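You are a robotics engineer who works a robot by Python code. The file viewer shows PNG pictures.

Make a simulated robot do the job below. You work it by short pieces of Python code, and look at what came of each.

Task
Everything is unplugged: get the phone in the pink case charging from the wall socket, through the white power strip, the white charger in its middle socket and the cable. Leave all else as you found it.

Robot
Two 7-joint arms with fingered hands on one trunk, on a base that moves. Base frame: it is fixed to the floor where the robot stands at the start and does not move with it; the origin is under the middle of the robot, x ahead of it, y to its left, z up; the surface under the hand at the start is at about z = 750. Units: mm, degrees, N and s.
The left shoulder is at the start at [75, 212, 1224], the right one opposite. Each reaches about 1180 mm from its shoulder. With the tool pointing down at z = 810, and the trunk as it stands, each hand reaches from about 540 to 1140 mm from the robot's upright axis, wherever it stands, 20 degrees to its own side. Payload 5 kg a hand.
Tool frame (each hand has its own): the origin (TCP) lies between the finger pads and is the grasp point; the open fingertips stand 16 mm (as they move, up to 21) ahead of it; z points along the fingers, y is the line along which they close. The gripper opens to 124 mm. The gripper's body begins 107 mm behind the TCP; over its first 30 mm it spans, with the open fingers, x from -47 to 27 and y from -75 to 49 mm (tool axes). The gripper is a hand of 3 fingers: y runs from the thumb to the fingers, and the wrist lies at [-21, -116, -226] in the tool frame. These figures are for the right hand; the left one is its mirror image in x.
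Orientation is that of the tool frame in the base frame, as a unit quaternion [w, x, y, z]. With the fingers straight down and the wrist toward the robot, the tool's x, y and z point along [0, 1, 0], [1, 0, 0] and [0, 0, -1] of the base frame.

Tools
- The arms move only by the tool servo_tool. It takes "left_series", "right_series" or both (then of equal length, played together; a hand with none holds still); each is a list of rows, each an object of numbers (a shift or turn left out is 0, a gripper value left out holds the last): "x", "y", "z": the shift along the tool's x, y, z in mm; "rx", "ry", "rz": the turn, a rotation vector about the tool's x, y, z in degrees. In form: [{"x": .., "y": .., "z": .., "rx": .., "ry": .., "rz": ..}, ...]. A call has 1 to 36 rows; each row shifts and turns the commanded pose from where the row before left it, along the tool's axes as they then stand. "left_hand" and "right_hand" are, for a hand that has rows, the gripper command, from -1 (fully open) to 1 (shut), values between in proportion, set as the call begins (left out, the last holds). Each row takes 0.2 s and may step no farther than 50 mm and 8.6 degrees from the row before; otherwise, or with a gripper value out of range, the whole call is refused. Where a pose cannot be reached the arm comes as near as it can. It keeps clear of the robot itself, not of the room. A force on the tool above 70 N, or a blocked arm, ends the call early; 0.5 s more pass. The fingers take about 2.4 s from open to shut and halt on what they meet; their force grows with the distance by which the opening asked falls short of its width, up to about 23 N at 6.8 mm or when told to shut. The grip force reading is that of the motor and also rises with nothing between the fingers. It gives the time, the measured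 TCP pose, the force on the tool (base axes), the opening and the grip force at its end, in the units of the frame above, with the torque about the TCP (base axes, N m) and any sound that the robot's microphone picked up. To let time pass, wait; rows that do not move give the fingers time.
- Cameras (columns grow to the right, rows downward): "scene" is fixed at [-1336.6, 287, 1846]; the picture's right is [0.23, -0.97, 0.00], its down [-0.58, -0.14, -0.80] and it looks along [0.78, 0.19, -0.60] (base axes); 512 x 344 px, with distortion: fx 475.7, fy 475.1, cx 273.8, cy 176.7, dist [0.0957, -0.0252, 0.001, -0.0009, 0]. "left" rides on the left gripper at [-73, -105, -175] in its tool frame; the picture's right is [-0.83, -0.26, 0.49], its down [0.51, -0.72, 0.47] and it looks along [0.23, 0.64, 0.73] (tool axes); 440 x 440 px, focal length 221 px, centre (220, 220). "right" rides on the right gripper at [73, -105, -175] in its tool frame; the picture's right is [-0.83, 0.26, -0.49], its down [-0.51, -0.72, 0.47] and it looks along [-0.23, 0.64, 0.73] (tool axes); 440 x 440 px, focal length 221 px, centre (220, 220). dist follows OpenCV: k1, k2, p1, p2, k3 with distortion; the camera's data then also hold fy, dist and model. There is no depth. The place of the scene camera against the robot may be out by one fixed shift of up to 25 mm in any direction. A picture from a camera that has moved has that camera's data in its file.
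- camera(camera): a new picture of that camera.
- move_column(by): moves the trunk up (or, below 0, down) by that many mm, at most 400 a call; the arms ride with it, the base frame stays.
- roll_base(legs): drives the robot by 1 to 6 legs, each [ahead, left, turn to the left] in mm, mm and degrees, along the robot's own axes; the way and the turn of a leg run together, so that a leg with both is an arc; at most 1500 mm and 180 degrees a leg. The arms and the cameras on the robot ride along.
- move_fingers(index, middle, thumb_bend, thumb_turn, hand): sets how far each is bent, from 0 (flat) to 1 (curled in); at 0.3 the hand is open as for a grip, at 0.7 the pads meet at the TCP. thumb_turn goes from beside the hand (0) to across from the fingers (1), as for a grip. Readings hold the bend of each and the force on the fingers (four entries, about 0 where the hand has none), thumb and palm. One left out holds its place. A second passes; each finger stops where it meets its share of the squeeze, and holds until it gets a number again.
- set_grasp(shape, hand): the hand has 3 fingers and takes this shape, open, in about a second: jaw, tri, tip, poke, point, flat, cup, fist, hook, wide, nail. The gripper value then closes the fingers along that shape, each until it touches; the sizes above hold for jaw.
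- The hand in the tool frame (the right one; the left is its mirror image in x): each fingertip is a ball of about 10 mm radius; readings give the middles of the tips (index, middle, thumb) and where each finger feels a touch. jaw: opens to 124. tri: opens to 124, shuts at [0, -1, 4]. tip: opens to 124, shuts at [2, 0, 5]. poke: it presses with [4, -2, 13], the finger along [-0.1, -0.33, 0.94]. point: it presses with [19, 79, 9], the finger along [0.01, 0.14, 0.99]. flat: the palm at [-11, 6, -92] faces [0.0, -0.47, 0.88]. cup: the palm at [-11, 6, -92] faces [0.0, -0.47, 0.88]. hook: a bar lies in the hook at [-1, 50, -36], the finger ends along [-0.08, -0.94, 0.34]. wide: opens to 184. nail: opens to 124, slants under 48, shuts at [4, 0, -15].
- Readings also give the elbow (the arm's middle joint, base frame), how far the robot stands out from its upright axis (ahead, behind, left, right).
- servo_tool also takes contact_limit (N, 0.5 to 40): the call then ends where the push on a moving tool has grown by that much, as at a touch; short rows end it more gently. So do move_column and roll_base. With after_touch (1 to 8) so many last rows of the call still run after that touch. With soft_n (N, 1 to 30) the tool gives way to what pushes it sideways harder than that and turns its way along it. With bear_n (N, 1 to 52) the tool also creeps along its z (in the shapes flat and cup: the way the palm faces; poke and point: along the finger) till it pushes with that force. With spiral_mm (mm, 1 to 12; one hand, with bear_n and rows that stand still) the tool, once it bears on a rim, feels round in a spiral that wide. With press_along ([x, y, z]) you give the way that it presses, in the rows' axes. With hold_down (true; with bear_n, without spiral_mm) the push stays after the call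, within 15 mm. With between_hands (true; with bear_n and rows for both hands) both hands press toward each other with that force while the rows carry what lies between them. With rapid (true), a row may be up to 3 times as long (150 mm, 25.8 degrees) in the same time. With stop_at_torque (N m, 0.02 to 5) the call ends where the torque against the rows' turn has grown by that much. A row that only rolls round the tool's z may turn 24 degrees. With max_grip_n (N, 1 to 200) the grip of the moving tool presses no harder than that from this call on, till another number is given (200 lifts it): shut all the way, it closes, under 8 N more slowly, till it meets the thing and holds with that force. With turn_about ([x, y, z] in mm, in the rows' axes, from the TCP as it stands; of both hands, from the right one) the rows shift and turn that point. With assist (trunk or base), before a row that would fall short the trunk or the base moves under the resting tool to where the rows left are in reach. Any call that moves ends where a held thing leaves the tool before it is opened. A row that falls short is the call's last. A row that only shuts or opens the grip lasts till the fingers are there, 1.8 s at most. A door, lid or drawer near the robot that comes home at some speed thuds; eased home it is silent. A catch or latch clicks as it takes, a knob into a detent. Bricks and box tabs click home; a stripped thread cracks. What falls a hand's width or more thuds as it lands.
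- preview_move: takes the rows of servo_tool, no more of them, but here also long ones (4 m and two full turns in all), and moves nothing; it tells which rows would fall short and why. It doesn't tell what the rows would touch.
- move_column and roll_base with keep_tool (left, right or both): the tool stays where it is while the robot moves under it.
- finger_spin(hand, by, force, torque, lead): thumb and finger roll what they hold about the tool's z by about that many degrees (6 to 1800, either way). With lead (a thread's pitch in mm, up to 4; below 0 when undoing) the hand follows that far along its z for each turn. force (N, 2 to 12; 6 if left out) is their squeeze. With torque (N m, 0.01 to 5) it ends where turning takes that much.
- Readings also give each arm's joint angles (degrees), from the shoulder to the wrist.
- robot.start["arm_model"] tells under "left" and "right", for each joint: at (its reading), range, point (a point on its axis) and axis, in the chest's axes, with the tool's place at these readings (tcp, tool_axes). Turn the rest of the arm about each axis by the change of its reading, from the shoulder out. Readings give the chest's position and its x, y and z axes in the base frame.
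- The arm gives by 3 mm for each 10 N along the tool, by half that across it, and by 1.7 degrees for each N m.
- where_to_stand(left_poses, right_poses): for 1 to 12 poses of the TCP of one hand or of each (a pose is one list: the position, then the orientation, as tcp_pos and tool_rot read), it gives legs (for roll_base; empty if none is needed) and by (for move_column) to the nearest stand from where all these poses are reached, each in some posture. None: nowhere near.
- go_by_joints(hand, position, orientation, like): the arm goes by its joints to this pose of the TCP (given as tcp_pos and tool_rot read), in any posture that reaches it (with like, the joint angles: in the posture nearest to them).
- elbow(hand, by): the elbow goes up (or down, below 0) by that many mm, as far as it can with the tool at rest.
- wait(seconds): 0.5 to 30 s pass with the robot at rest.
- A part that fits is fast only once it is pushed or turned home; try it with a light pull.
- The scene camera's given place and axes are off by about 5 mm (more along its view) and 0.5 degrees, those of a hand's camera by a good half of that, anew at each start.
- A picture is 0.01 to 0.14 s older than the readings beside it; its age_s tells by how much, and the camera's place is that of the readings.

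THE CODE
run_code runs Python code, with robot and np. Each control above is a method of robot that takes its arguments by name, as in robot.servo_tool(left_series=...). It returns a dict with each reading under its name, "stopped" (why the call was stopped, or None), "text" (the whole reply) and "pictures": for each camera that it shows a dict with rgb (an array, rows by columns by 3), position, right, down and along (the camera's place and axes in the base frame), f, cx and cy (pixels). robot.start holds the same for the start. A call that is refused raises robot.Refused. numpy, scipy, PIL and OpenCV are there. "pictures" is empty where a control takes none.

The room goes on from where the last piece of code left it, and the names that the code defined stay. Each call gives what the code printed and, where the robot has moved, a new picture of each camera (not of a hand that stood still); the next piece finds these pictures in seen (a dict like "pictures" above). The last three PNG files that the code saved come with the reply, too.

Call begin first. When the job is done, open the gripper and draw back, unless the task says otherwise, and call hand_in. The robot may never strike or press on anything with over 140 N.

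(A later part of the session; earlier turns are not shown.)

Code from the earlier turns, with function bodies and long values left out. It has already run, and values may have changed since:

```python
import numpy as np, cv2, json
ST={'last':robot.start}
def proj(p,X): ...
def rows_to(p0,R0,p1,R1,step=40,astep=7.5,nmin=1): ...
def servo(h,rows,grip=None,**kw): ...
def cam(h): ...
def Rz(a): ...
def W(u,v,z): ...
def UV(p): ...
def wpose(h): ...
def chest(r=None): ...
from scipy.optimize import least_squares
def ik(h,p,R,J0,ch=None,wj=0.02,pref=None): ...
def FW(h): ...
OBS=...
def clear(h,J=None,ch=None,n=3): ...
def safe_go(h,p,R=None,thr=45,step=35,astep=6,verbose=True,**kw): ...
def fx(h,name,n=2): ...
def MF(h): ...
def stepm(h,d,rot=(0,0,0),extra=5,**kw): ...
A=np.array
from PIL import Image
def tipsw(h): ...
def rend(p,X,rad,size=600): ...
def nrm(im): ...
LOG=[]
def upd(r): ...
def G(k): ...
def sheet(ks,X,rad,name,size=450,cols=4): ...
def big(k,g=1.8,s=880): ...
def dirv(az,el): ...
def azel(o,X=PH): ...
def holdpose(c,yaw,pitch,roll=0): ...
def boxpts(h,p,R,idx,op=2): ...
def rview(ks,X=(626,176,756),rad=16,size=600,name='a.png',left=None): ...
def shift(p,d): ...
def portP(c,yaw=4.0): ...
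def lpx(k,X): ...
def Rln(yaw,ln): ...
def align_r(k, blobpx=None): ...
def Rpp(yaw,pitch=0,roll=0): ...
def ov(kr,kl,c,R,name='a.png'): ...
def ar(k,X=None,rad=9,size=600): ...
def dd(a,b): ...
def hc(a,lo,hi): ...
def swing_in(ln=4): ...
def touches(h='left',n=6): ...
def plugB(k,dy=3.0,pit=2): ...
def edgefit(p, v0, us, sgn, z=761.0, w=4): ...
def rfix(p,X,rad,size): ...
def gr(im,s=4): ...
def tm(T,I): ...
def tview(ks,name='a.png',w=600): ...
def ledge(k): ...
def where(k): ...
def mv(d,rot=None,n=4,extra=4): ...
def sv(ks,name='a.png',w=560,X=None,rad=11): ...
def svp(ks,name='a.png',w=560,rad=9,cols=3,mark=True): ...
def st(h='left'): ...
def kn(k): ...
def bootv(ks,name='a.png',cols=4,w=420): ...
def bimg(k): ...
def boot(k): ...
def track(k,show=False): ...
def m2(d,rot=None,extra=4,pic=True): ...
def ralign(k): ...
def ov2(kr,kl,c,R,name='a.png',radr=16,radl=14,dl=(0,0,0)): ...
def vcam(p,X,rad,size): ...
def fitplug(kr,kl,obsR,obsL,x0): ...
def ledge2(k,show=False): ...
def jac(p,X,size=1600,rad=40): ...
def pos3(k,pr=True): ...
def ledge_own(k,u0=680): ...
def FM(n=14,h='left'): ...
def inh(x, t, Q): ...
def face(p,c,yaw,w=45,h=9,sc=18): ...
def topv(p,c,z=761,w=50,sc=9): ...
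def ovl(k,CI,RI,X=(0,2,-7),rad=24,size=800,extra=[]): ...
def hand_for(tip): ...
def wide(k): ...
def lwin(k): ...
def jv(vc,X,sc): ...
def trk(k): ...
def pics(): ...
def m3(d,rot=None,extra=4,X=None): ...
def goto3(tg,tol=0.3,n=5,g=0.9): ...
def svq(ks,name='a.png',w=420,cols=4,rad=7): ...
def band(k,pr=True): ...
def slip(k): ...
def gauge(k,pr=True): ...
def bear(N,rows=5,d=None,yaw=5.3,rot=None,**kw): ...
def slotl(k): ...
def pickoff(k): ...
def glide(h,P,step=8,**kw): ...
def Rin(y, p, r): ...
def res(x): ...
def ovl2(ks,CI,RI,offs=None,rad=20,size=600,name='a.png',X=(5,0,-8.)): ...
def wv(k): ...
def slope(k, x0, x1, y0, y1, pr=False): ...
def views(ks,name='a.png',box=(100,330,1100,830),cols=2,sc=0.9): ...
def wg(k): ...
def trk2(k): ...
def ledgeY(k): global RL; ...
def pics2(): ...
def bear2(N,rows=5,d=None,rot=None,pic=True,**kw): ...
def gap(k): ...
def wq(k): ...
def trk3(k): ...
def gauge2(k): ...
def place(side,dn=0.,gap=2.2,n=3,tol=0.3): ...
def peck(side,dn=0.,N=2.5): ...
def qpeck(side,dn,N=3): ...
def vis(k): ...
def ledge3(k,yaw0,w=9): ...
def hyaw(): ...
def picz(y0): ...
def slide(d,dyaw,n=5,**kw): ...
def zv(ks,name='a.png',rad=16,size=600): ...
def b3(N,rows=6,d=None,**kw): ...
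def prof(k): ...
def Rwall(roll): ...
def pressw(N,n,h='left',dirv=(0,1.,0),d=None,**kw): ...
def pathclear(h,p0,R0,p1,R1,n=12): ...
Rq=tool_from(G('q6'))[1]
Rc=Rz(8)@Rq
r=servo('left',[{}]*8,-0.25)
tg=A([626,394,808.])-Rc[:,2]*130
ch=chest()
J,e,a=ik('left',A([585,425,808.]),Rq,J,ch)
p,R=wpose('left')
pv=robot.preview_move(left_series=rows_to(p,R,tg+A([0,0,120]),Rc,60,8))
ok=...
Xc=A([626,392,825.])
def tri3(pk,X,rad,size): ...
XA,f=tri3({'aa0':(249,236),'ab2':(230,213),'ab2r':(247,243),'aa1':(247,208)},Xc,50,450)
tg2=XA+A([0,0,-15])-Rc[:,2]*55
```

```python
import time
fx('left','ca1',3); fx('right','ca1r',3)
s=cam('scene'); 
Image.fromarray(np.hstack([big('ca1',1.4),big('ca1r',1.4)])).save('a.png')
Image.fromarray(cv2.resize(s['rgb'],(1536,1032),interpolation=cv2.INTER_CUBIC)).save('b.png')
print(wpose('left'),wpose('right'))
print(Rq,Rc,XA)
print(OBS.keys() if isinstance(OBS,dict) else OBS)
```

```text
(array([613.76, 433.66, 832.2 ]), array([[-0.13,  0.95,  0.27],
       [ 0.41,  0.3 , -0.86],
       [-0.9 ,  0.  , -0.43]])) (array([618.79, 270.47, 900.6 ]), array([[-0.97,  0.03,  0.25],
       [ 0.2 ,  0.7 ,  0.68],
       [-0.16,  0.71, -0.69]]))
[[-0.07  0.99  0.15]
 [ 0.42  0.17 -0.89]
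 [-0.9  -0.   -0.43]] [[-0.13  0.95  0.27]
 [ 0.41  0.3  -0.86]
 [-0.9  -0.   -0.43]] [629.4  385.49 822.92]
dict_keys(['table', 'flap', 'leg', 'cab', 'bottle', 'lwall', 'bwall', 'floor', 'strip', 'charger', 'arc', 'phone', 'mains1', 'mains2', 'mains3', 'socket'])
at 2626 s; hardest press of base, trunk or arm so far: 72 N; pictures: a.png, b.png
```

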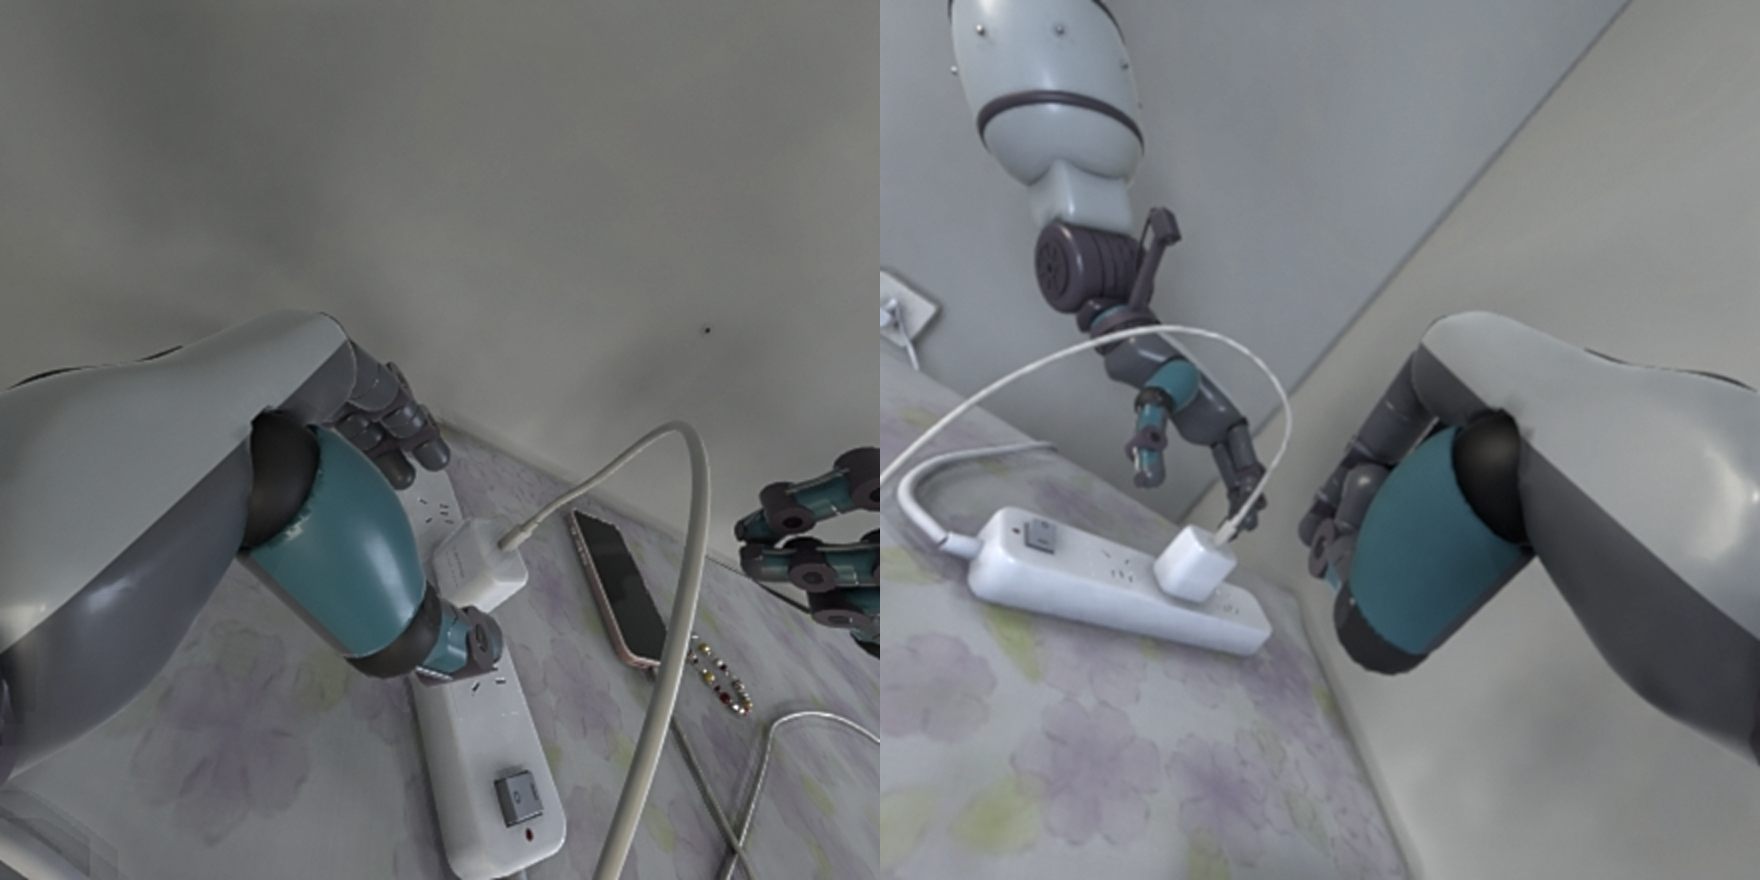

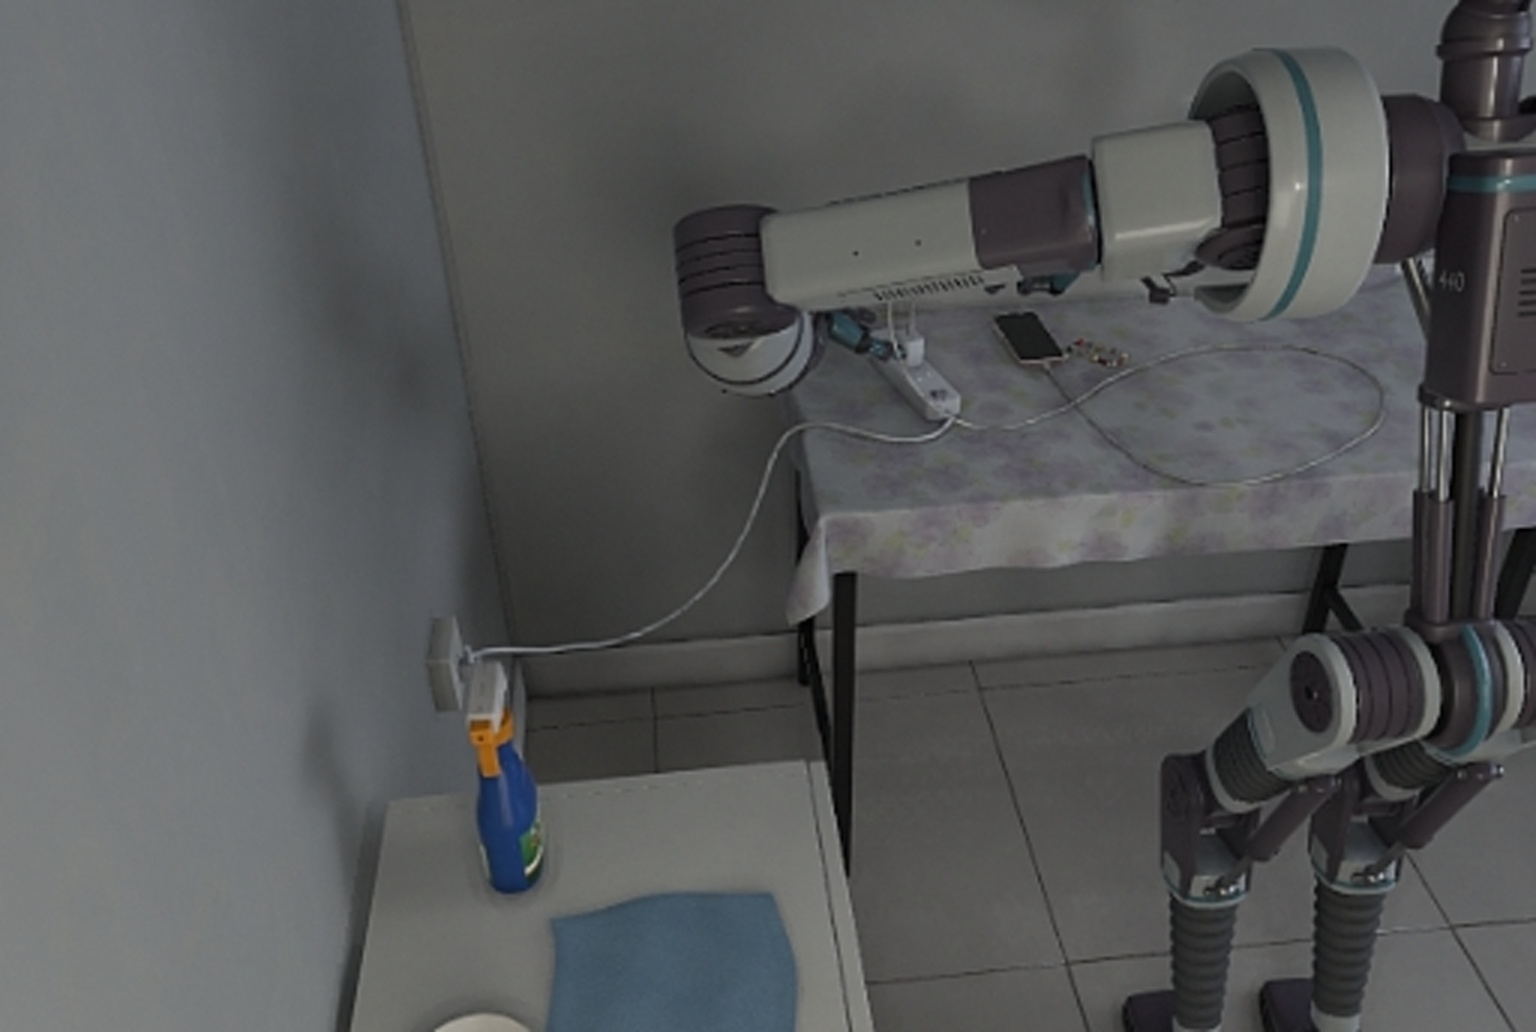

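```python
ims=[]
for k in ['ca1','ca1r']:
    for X,rad in [((532,362,782),30),((629,385,803),45)]:
        im,e=rend(G(k),X,rad,700); ims.append(nrm(im))
Image.fromarray(np.vstack([np.hstack(ims[:2]),np.hstack(ims[2:])])).save('a.png')
print(tipsw('left'))
```

```text
[array([660.9 , 440.5 , 837.46]), array([660.23, 451.18, 816.15]), array([568.34, 415.12, 830.42])]
at 2626 s; hardest press of base, trunk or arm so far: 72 N; pictures: a.png
```

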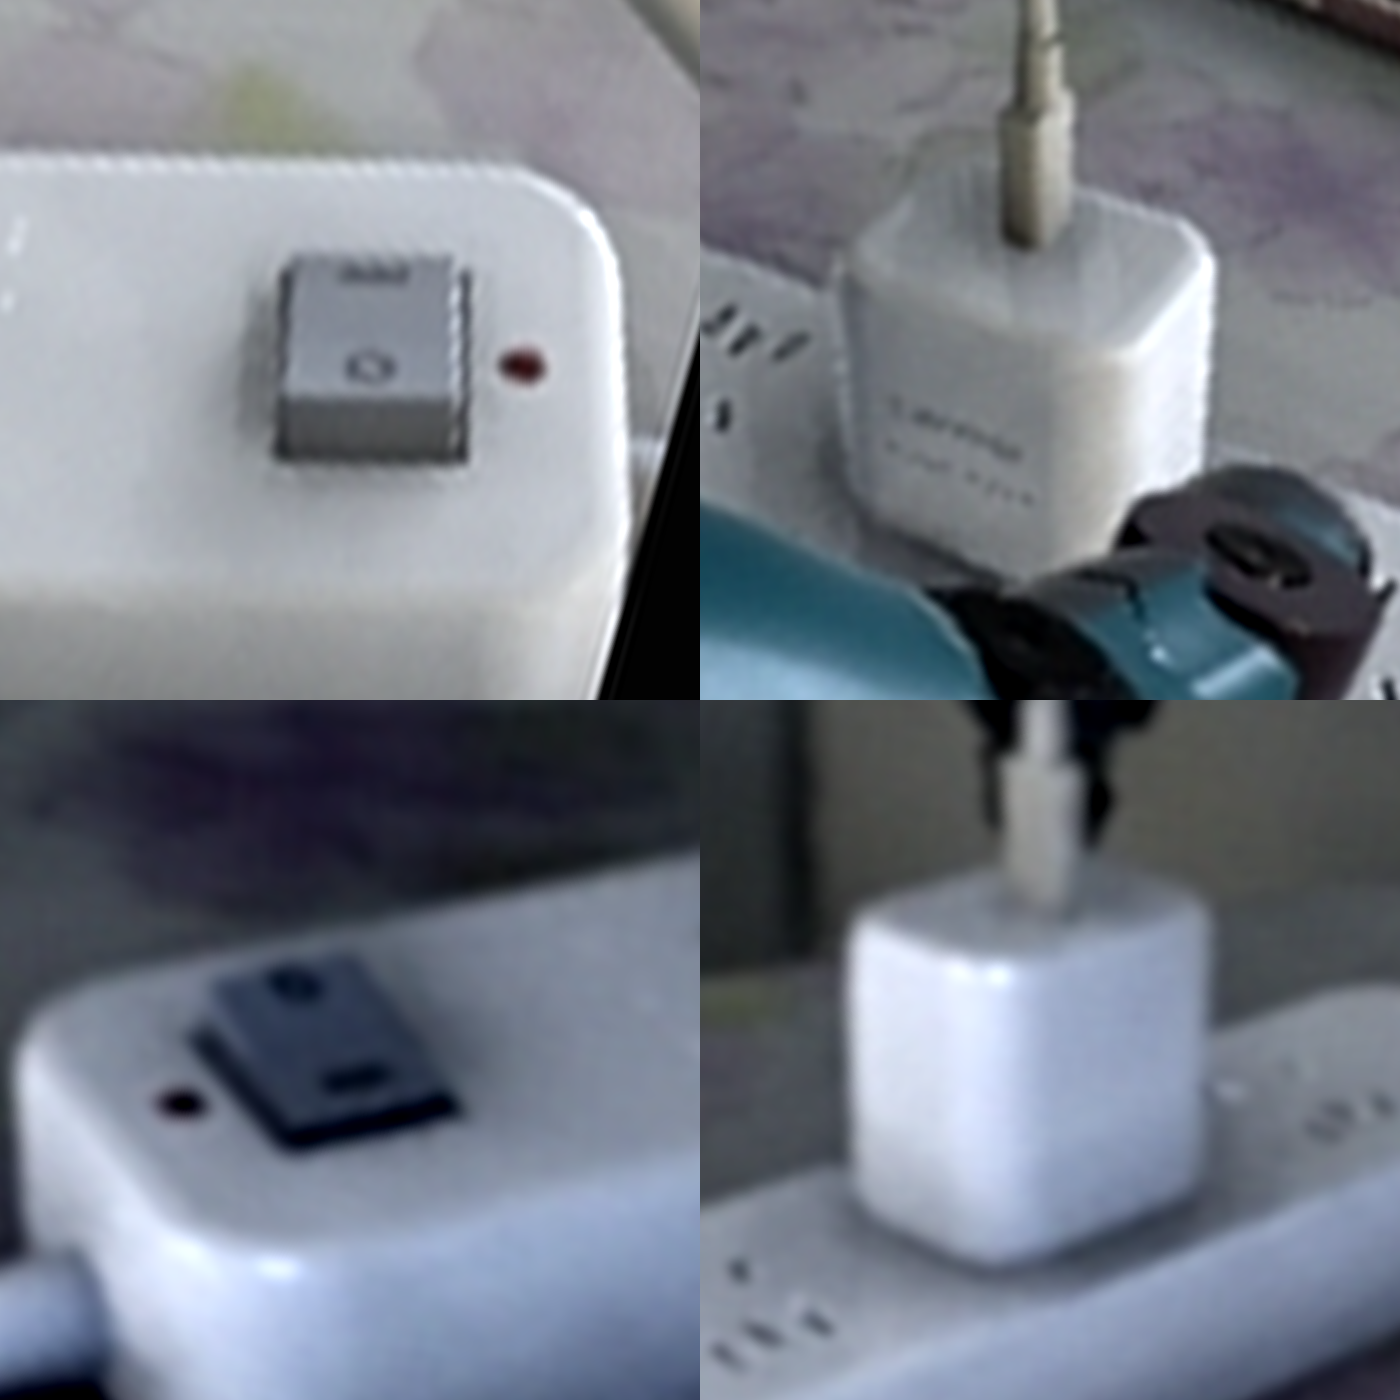

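```python
vs=Rz(17.5)@A([0,1.,0])
T=XA+A([0,0,-14.])+5*vs
print(T)
p,R=wpose('left')
glide('left',(p+T)/2,step=7,contact_limit=3)
fx('left','ca2',2); fx('right','ca2r',2)
glide('left',T,step=6,contact_limit=3)
fx('left','ca3',2); fx('right','ca3r',2)
print(tipsw('left'))
sheet(['ca2','ca2r','ca3','ca3r'],(629,385,803),70,'a.png',size=700,cols=2)
```

```text
[627.9  390.26 808.92]
left [619.99 412.56 821.1 ] [-0.16 -0.43  0.11] 76.6 
left [628.1  387.89 808.5 ] [ 0.29 -0.06 -0.38] 76.6 
[array([675.24, 394.73, 813.76]), array([674.58, 405.41, 792.45]), array([582.68, 369.35, 806.72])]
at 2630 s; hardest press of base, trunk or arm so far: 72 N; pictures: scene, left, a.png
```

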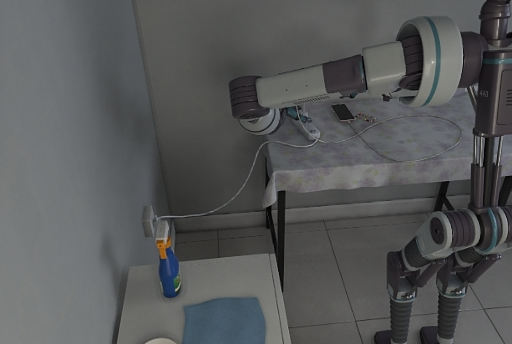

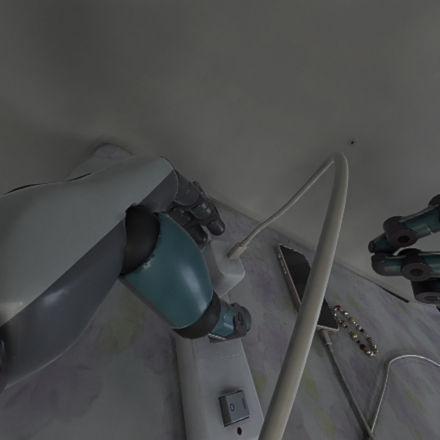

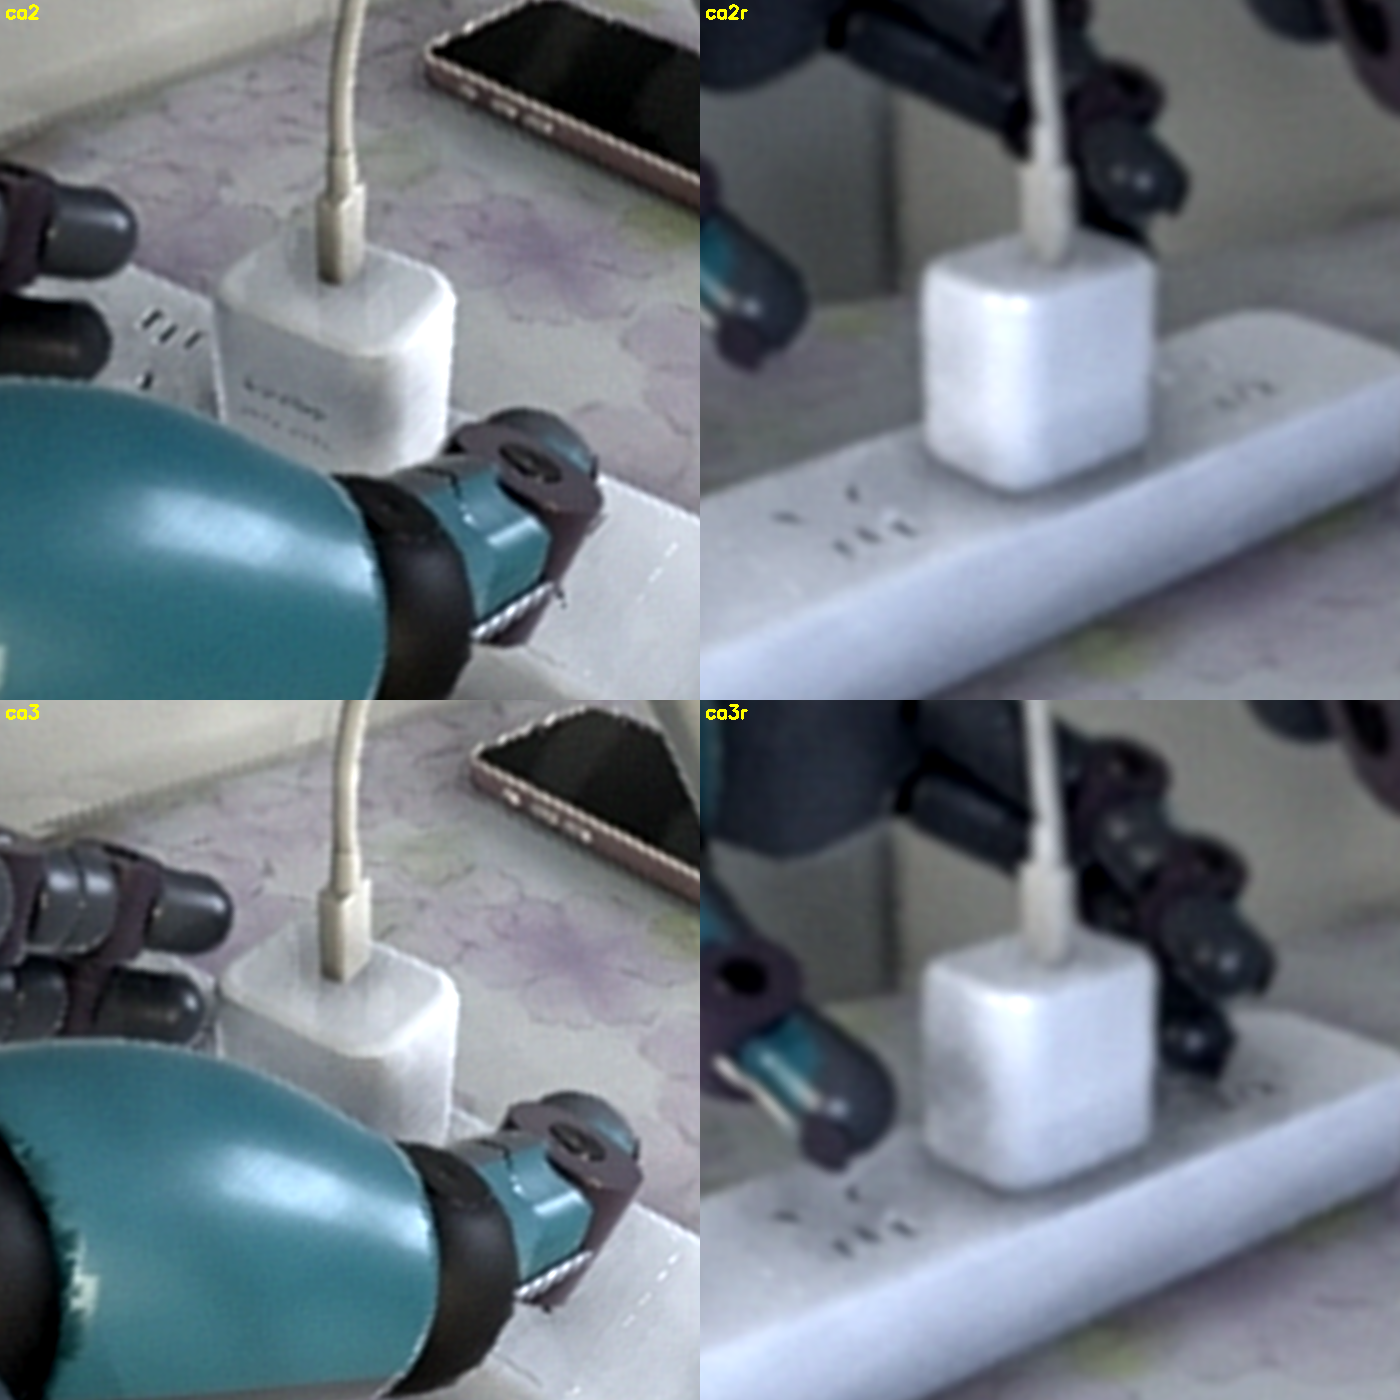

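```python
r=servo('left',[{}]*4,grip=0.2,max_grip_n=200); print(r['left_width'],MF('left'))
r=servo('left',[{}]*8,grip=1.0); print(r['left_width'],MF('left'),UV(r['left_moment']),r.get('left_touch'),r['left_fingertips'])
fx('left','ca4',2); fx('right','ca4r',2)
print(tipsw('left'), r['text'])
sheet(['ca4','ca4r'],(629,385,803),70,'a.png',size=700,cols=2)
```

```text
49.5 [ 0.01  0.02 -0.05]
38.9 [ 0.19  0.   -0.16] [ 0.01 -0.04  0.02] [[-7.9, 22.0, 4.0], [16.6, 22.5, 4.4], [0.2, -21.2, 2.9]] [[-8.0, 28.5, 5.1], [16.5, 29.3, 4.3], [0.6, -27.5, 2.7]]
[array([657.76, 388.65, 813.42]), array([655.12, 399.74, 791.7 ]), array([602.59, 377.41, 806.66])] clock: 2634.2
left_tcp_pos: [453.6, 582.4, 808.4]
left_tool_rot: [0.478, 0.372, 0.761, -0.233]
left_ft_force: [1.2, 0.3, 0.2]
left_mean force: [0.18, 0.07, -0.16]
left_moment: [0.02, -0.03, 0.02]
left_width: 38.9
left_gripper_force: 22.7
left_shape: jaw
left_bend: [0.58, 0.58, 0.58, 1.0]
left_finger forces: [12.9, 7.4, 0.0, 0.1, 20.5, 0.0]
left_fingertips: [[-8.0, 28.5, 5.1], [16.5, 29.3, 4.3], [0.6, -27.5, 2.7]]
left_touch: [[-7.9, 22.0, 4.0], [16.6, 22.5, 4.4], [0.2, -21.2, 2.9]]
left_joint angles: [60.2, 71.7, -79.7, 89.2, 41.8, 19.8, 99.6]
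left_elbow: [-111.4, 652.8, 1168.7]
right_tcp_pos: [485.6, 469.2, 900.6]
right_tool_rot: [0.044, -0.099, 0.913, 0.393]
right_ft_force: [0.4, -0.3, -0.2]
right_mean force: [-0.04, 0.17, -0.03]
right_moment: [0.02, -0.01, 0.0]
right_width: 39.4
right_gripper_force: 0.1
right_shape: fingers
right_bend: [0.71, 0.72, 1.0, 1.0]
right_finger forces: [0.0, 0.0, 0.0, 0.0, 0.0, 0.0]
right_fingertips: [[3.3, 0.6, 3.9], [-15.0, 3.1, 0.7], [8.7, -3.8, -49.6]]
right_joint angles: [85.0, 22.1, -95.3, 89.3, 31.4, 9.2, 24.1]
right_elbow: [516.1, -191.6, 1101.1]
left joints allow a turn about the tool's z of: [330.0, -40.0]
trunk travel left (down, up): [-493.0, 71.0]
robot x, y, heading: [-49.1, -20.2, 20.8]
stands out: [744.0, 260.0, 734.0, 439.0]
chest position: [-13.3, -8.4, 1310.2]
chest axes: [[0.8751, 0.3288, -0.355], [-0.3517, 0.9361, 0.0], [0.3323, 0.1249, 0.9349]]
hardest press of base, trunk or arm so far: 72 N
stops so far: 1
at 2635 s; hardest press of base, trunk or arm so far: 72 N; pictures: scene, left, a.png
```

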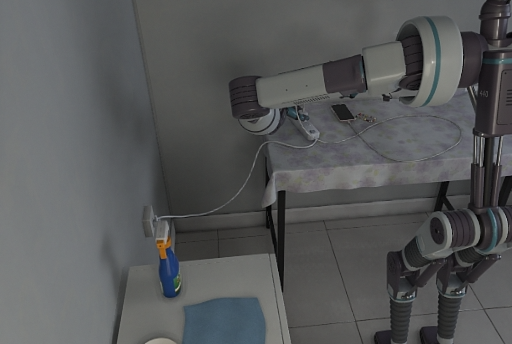

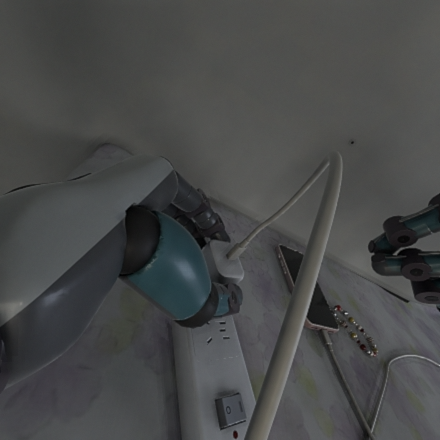

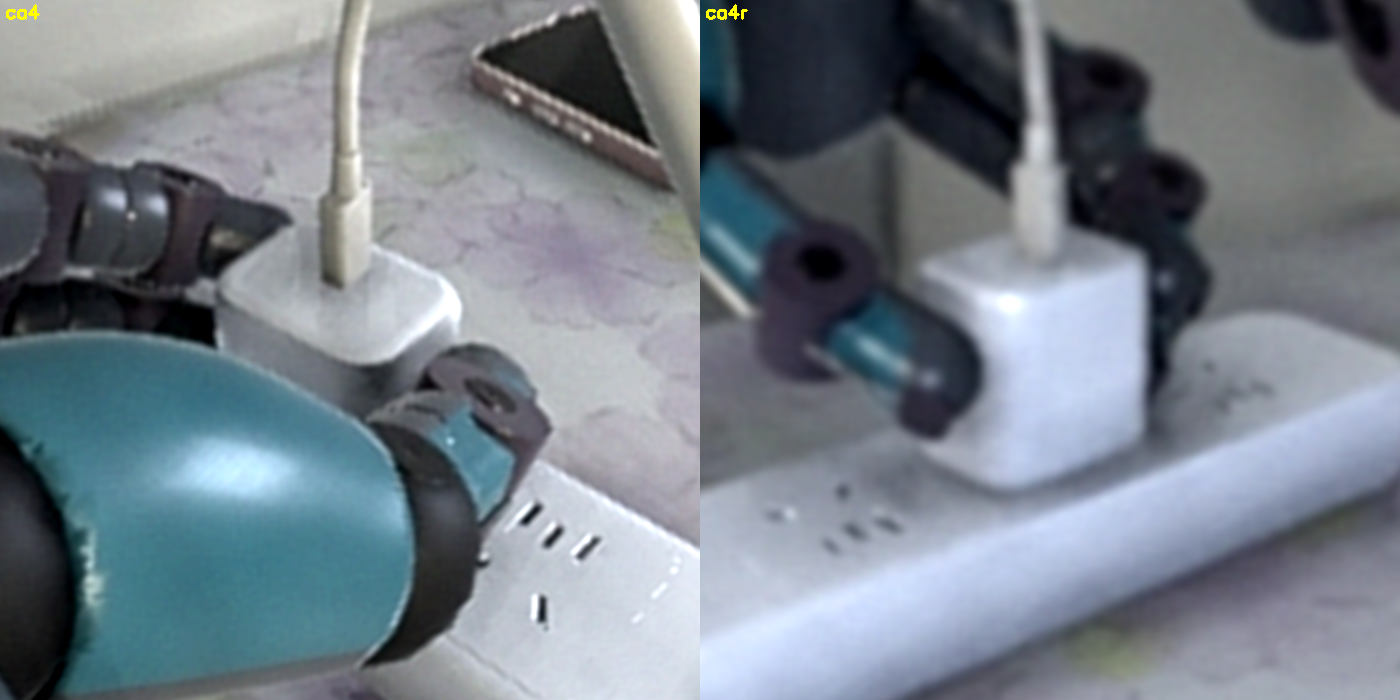

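```python
for i in range(6):
    F=stepm('left',(-44/6,32/6,0),(0,0,-8/6),extra=3)
    if np.linalg.norm(F)>8: break
fx('left','ca5',2); fx('right','ca5r',2)
Image.fromarray(np.hstack([big('ca5',1.4),big('ca5r',1.4)])).save('a.png')
```

```text
[620.12 395.12 807.7 ] F [ 0.14 -0.34 -0.16] M [-0.02, -0.0, -0.03] 38.9  
[612.68 400.35 808.  ] F [ 0.5  -0.47  0.85] M [-0.02, -0.02, 0.0] 38.9  
[605.63 406.06 807.4 ] F [ 0.44 -0.4   2.26] M [0.0, -0.02, 0.0] 38.7  
[599.49 410.8  808.7 ] F [ 0.33 -0.63  0.34] M [0.03, 0.07, -0.01] 38.4  
[591.76 416.13 807.9 ] F [ 0.56 -0.57  0.73] M [0.01, 0.08, 0.02] 38.3  
[583.55 422.17 807.  ] F [ 0.45 -1.01  0.89] M [-0.04, 0.01, 0.0] 38.3
at 2643 s; hardest press of base, trunk or arm so far: 72 N; pictures: scene, left, a.png
```

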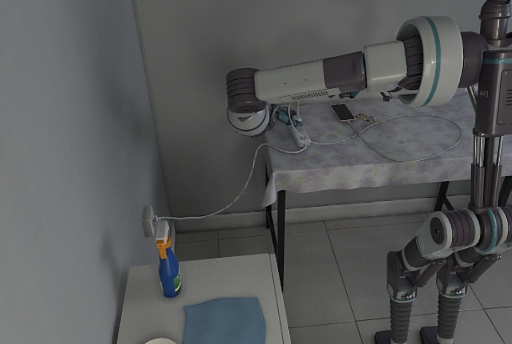

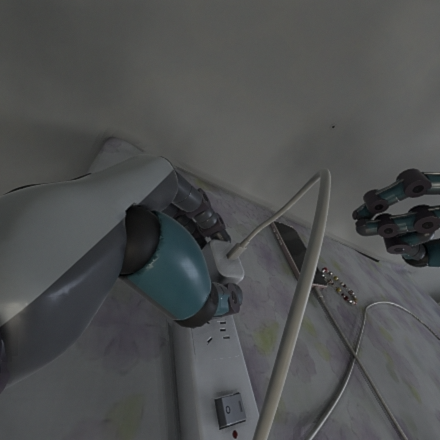

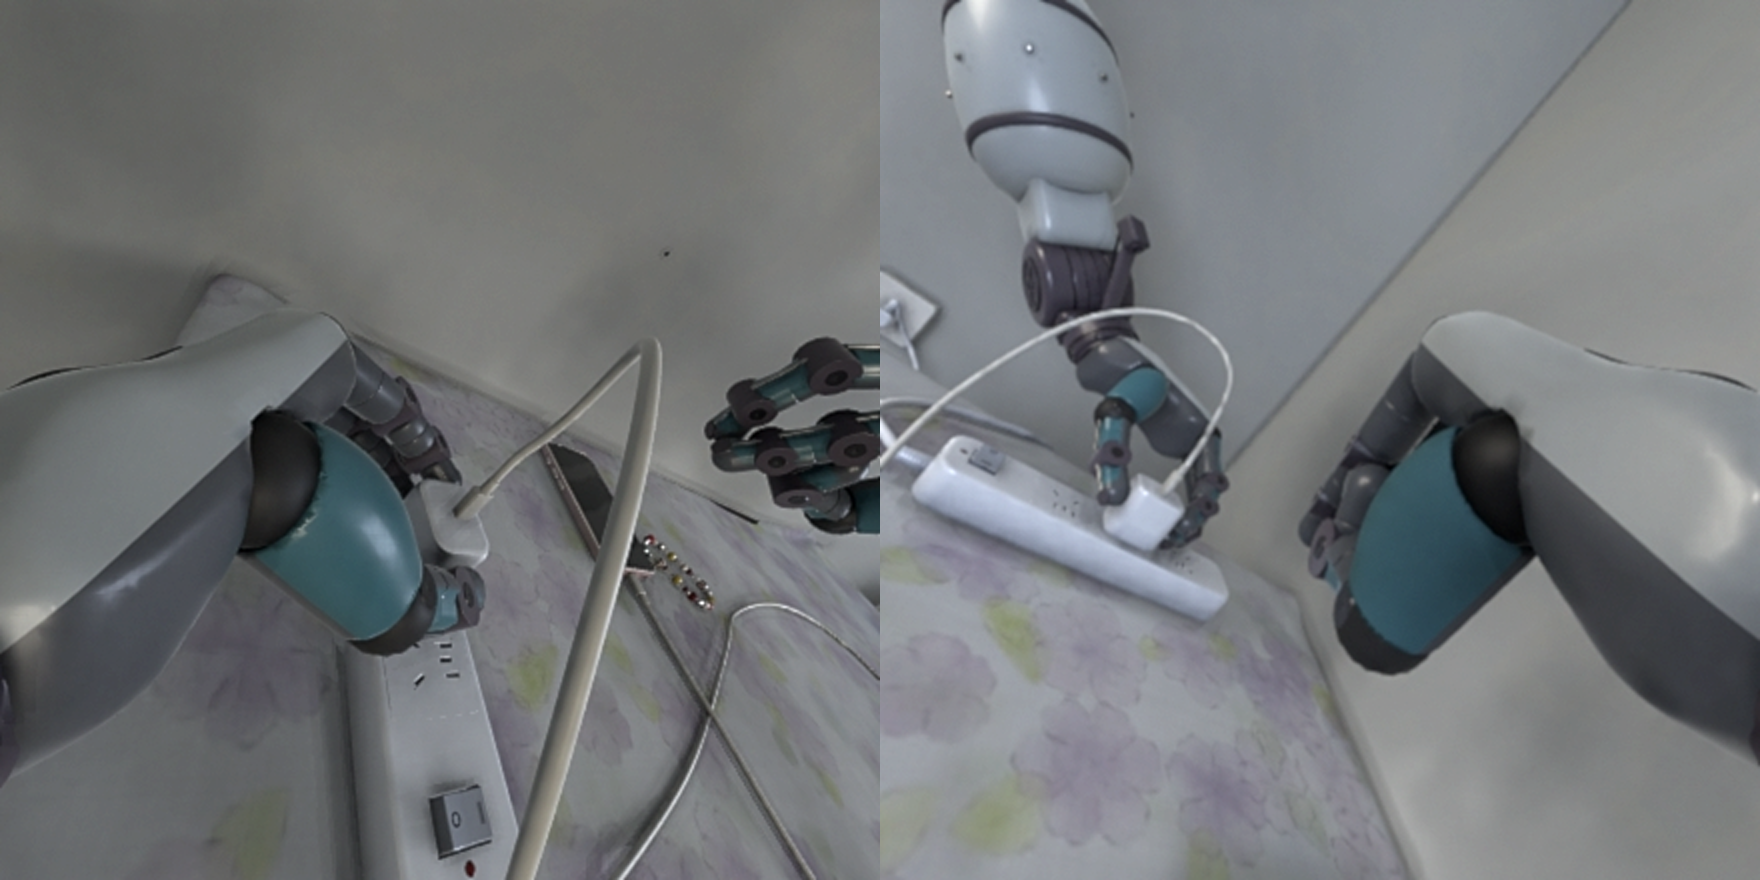

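```python
k0=pressw(8,10,'left',(0,0,-1.))
k1=pressw(14,15,'left',(0,0,-1.))
k2=pressw(20,20,'left',(0,0,-1.))
sheet(['ca5r',k0+'r',k1+'r',k2+'r'],(585,418,795),50,'a.png',size=700,cols=2)
```

```text
bear 8 [583.76 422.73 804.8 ] F [ 0.61 -0.41  5.95] [-1.86  1.01  8.3 ] M [-0.   -0.21 -0.06] 38.1 [[-9.8, 21.9, 4.9], [18.0, 23.3, 10.7], [-1.5, -21.4, 3.8]] [[-9.5, 27.8, 4.9], [14.2, 29.2, 4.1], [-1.5, -29.2, 3.1]] 
bear 14 [584.71 423.55 803.6 ] F [-0.9   2.16 12.94] [-2.13  2.6  13.9 ] M [ 0.04 -0.29 -0.01] 37.7 [[-8.6, 21.6, 2.4], [17.9, 22.9, 11.1], [-1.2, -20.8, 3.1]] [[-9.5, 27.8, 4.9], [13.2, 26.4, 2.7], [-1.5, -29.2, 3.1]] 
bear 20 [587.45 423.17 804.2 ] F [-0.11  2.76 18.63] [-0.61 -1.06  0.4 ] M [ 0.03 -0.1   0.  ] 37.1 [[-7.5, 22.2, 2.9], [16.9, 21.7, 10.7], [0.3, -21.3, 3.4]] [[-9.5, 27.8, 4.9], [14.0, 27.2, 3.6], [-0.2, -29.0, 2.6]] stopped in row 6 (left hand): the force on the tool passed its limit at 92 N (the readings are from after the stop); the commanded pose is now the measured one
at 2650 s; hardest force stop 92 N; hardest press of base, trunk or arm so far: 72 N; pictures: scene, left, a.png
```

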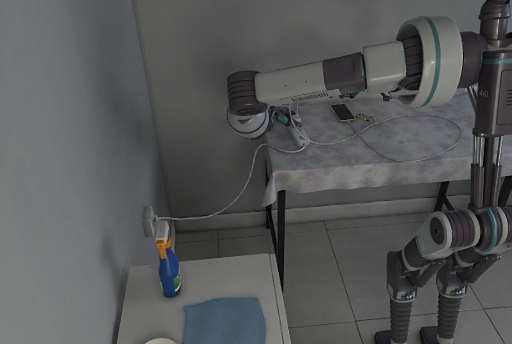

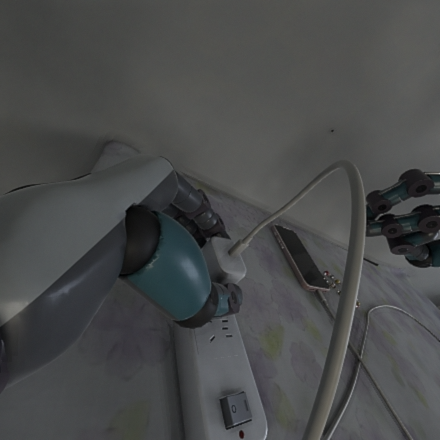

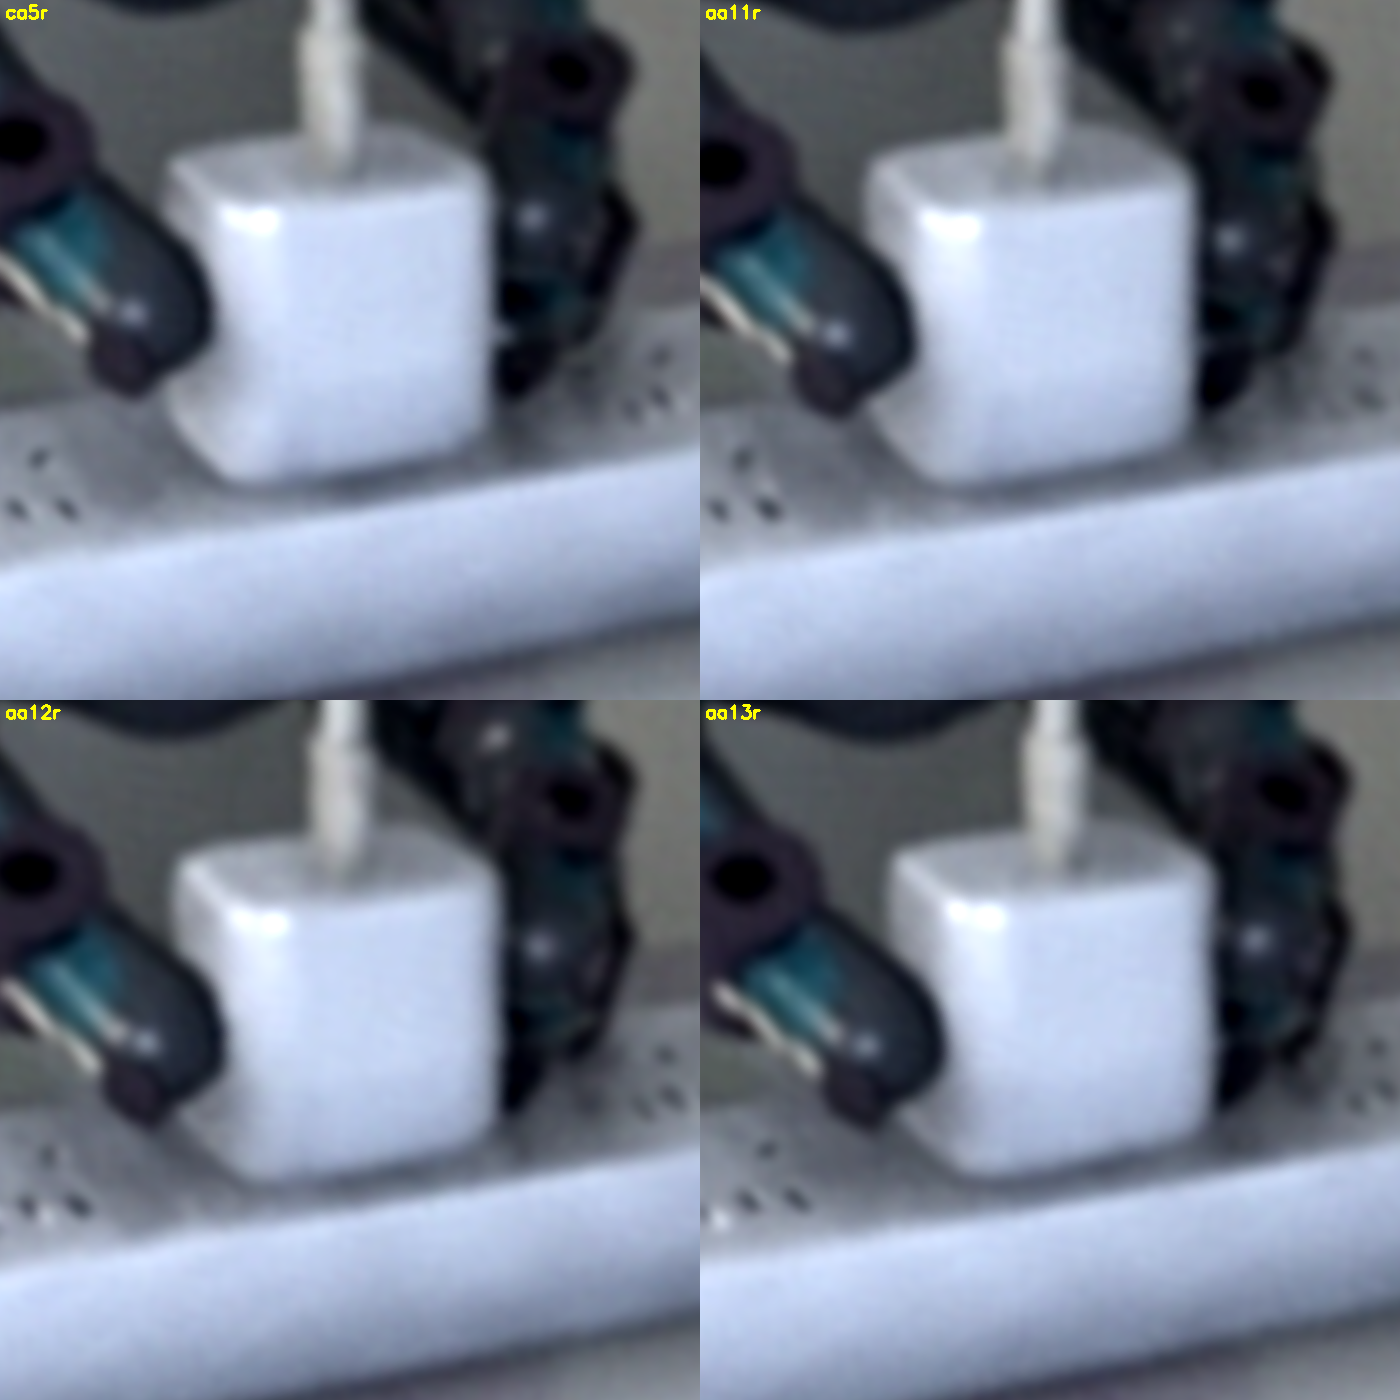

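```python
for i in range(5):
    r=servo('left',[{}]); print(wpose('left')[0],FW('left'),r['left_finger forces'],r.get('left_touch'))
fx('left','ca6',3); fx('right','ca6r',3)
sheet(['ca5','ca6','ca5r','ca6r'],(575,416,795),90,'a.png',size=800,cols=2)
print(LOG)
```

```text
[587.12 422.87 804.7 ] [ 0.87 -0.54  0.3 ] [12.7, 19.1, 0.0, 0.0, 20.5, 0.1] [[-8.5, 22.2, 3.1], [17.0, 23.2, 9.8], [1.2, -20.9, 3.4]]
[587.35 422.89 804.6 ] [-0.76 -0.04  0.  ] [12.8, 19.1, 0.0, 0.0, 20.6, 0.0] [[-8.3, 22.2, 2.6], [16.8, 22.9, 7.9], [0.8, -20.8, 2.5]]
[587.35 422.89 804.7 ] [-1.1  0.2  0. ] [12.7, 19.1, 0.0, 0.0, 20.6, 0.1] [[-7.7, 22.0, 3.2], [17.0, 22.9, 9.1], [0.0, -21.1, 3.6]]
[587.35 422.89 804.6 ] [-0.38  0.99 -0.8 ] [12.6, 19.1, 0.0, 0.0, 20.6, 0.1] [[-6.6, 21.4, 3.7], [16.5, 23.2, 8.7], [1.0, -20.8, 3.2]]
[587.25 422.93 804.5 ] [-1.28 -0.27  0.  ] [12.7, 19.3, 0.0, 0.1, 20.6, 0.0] [[-8.5, 21.5, 2.2], [16.4, 22.4, 9.0], [0.8, -20.8, 3.2]]
[(2462.2, 'snap')]
at 2652 s; hardest press of base, trunk or arm so far: 72 N; pictures: scene, a.png
```

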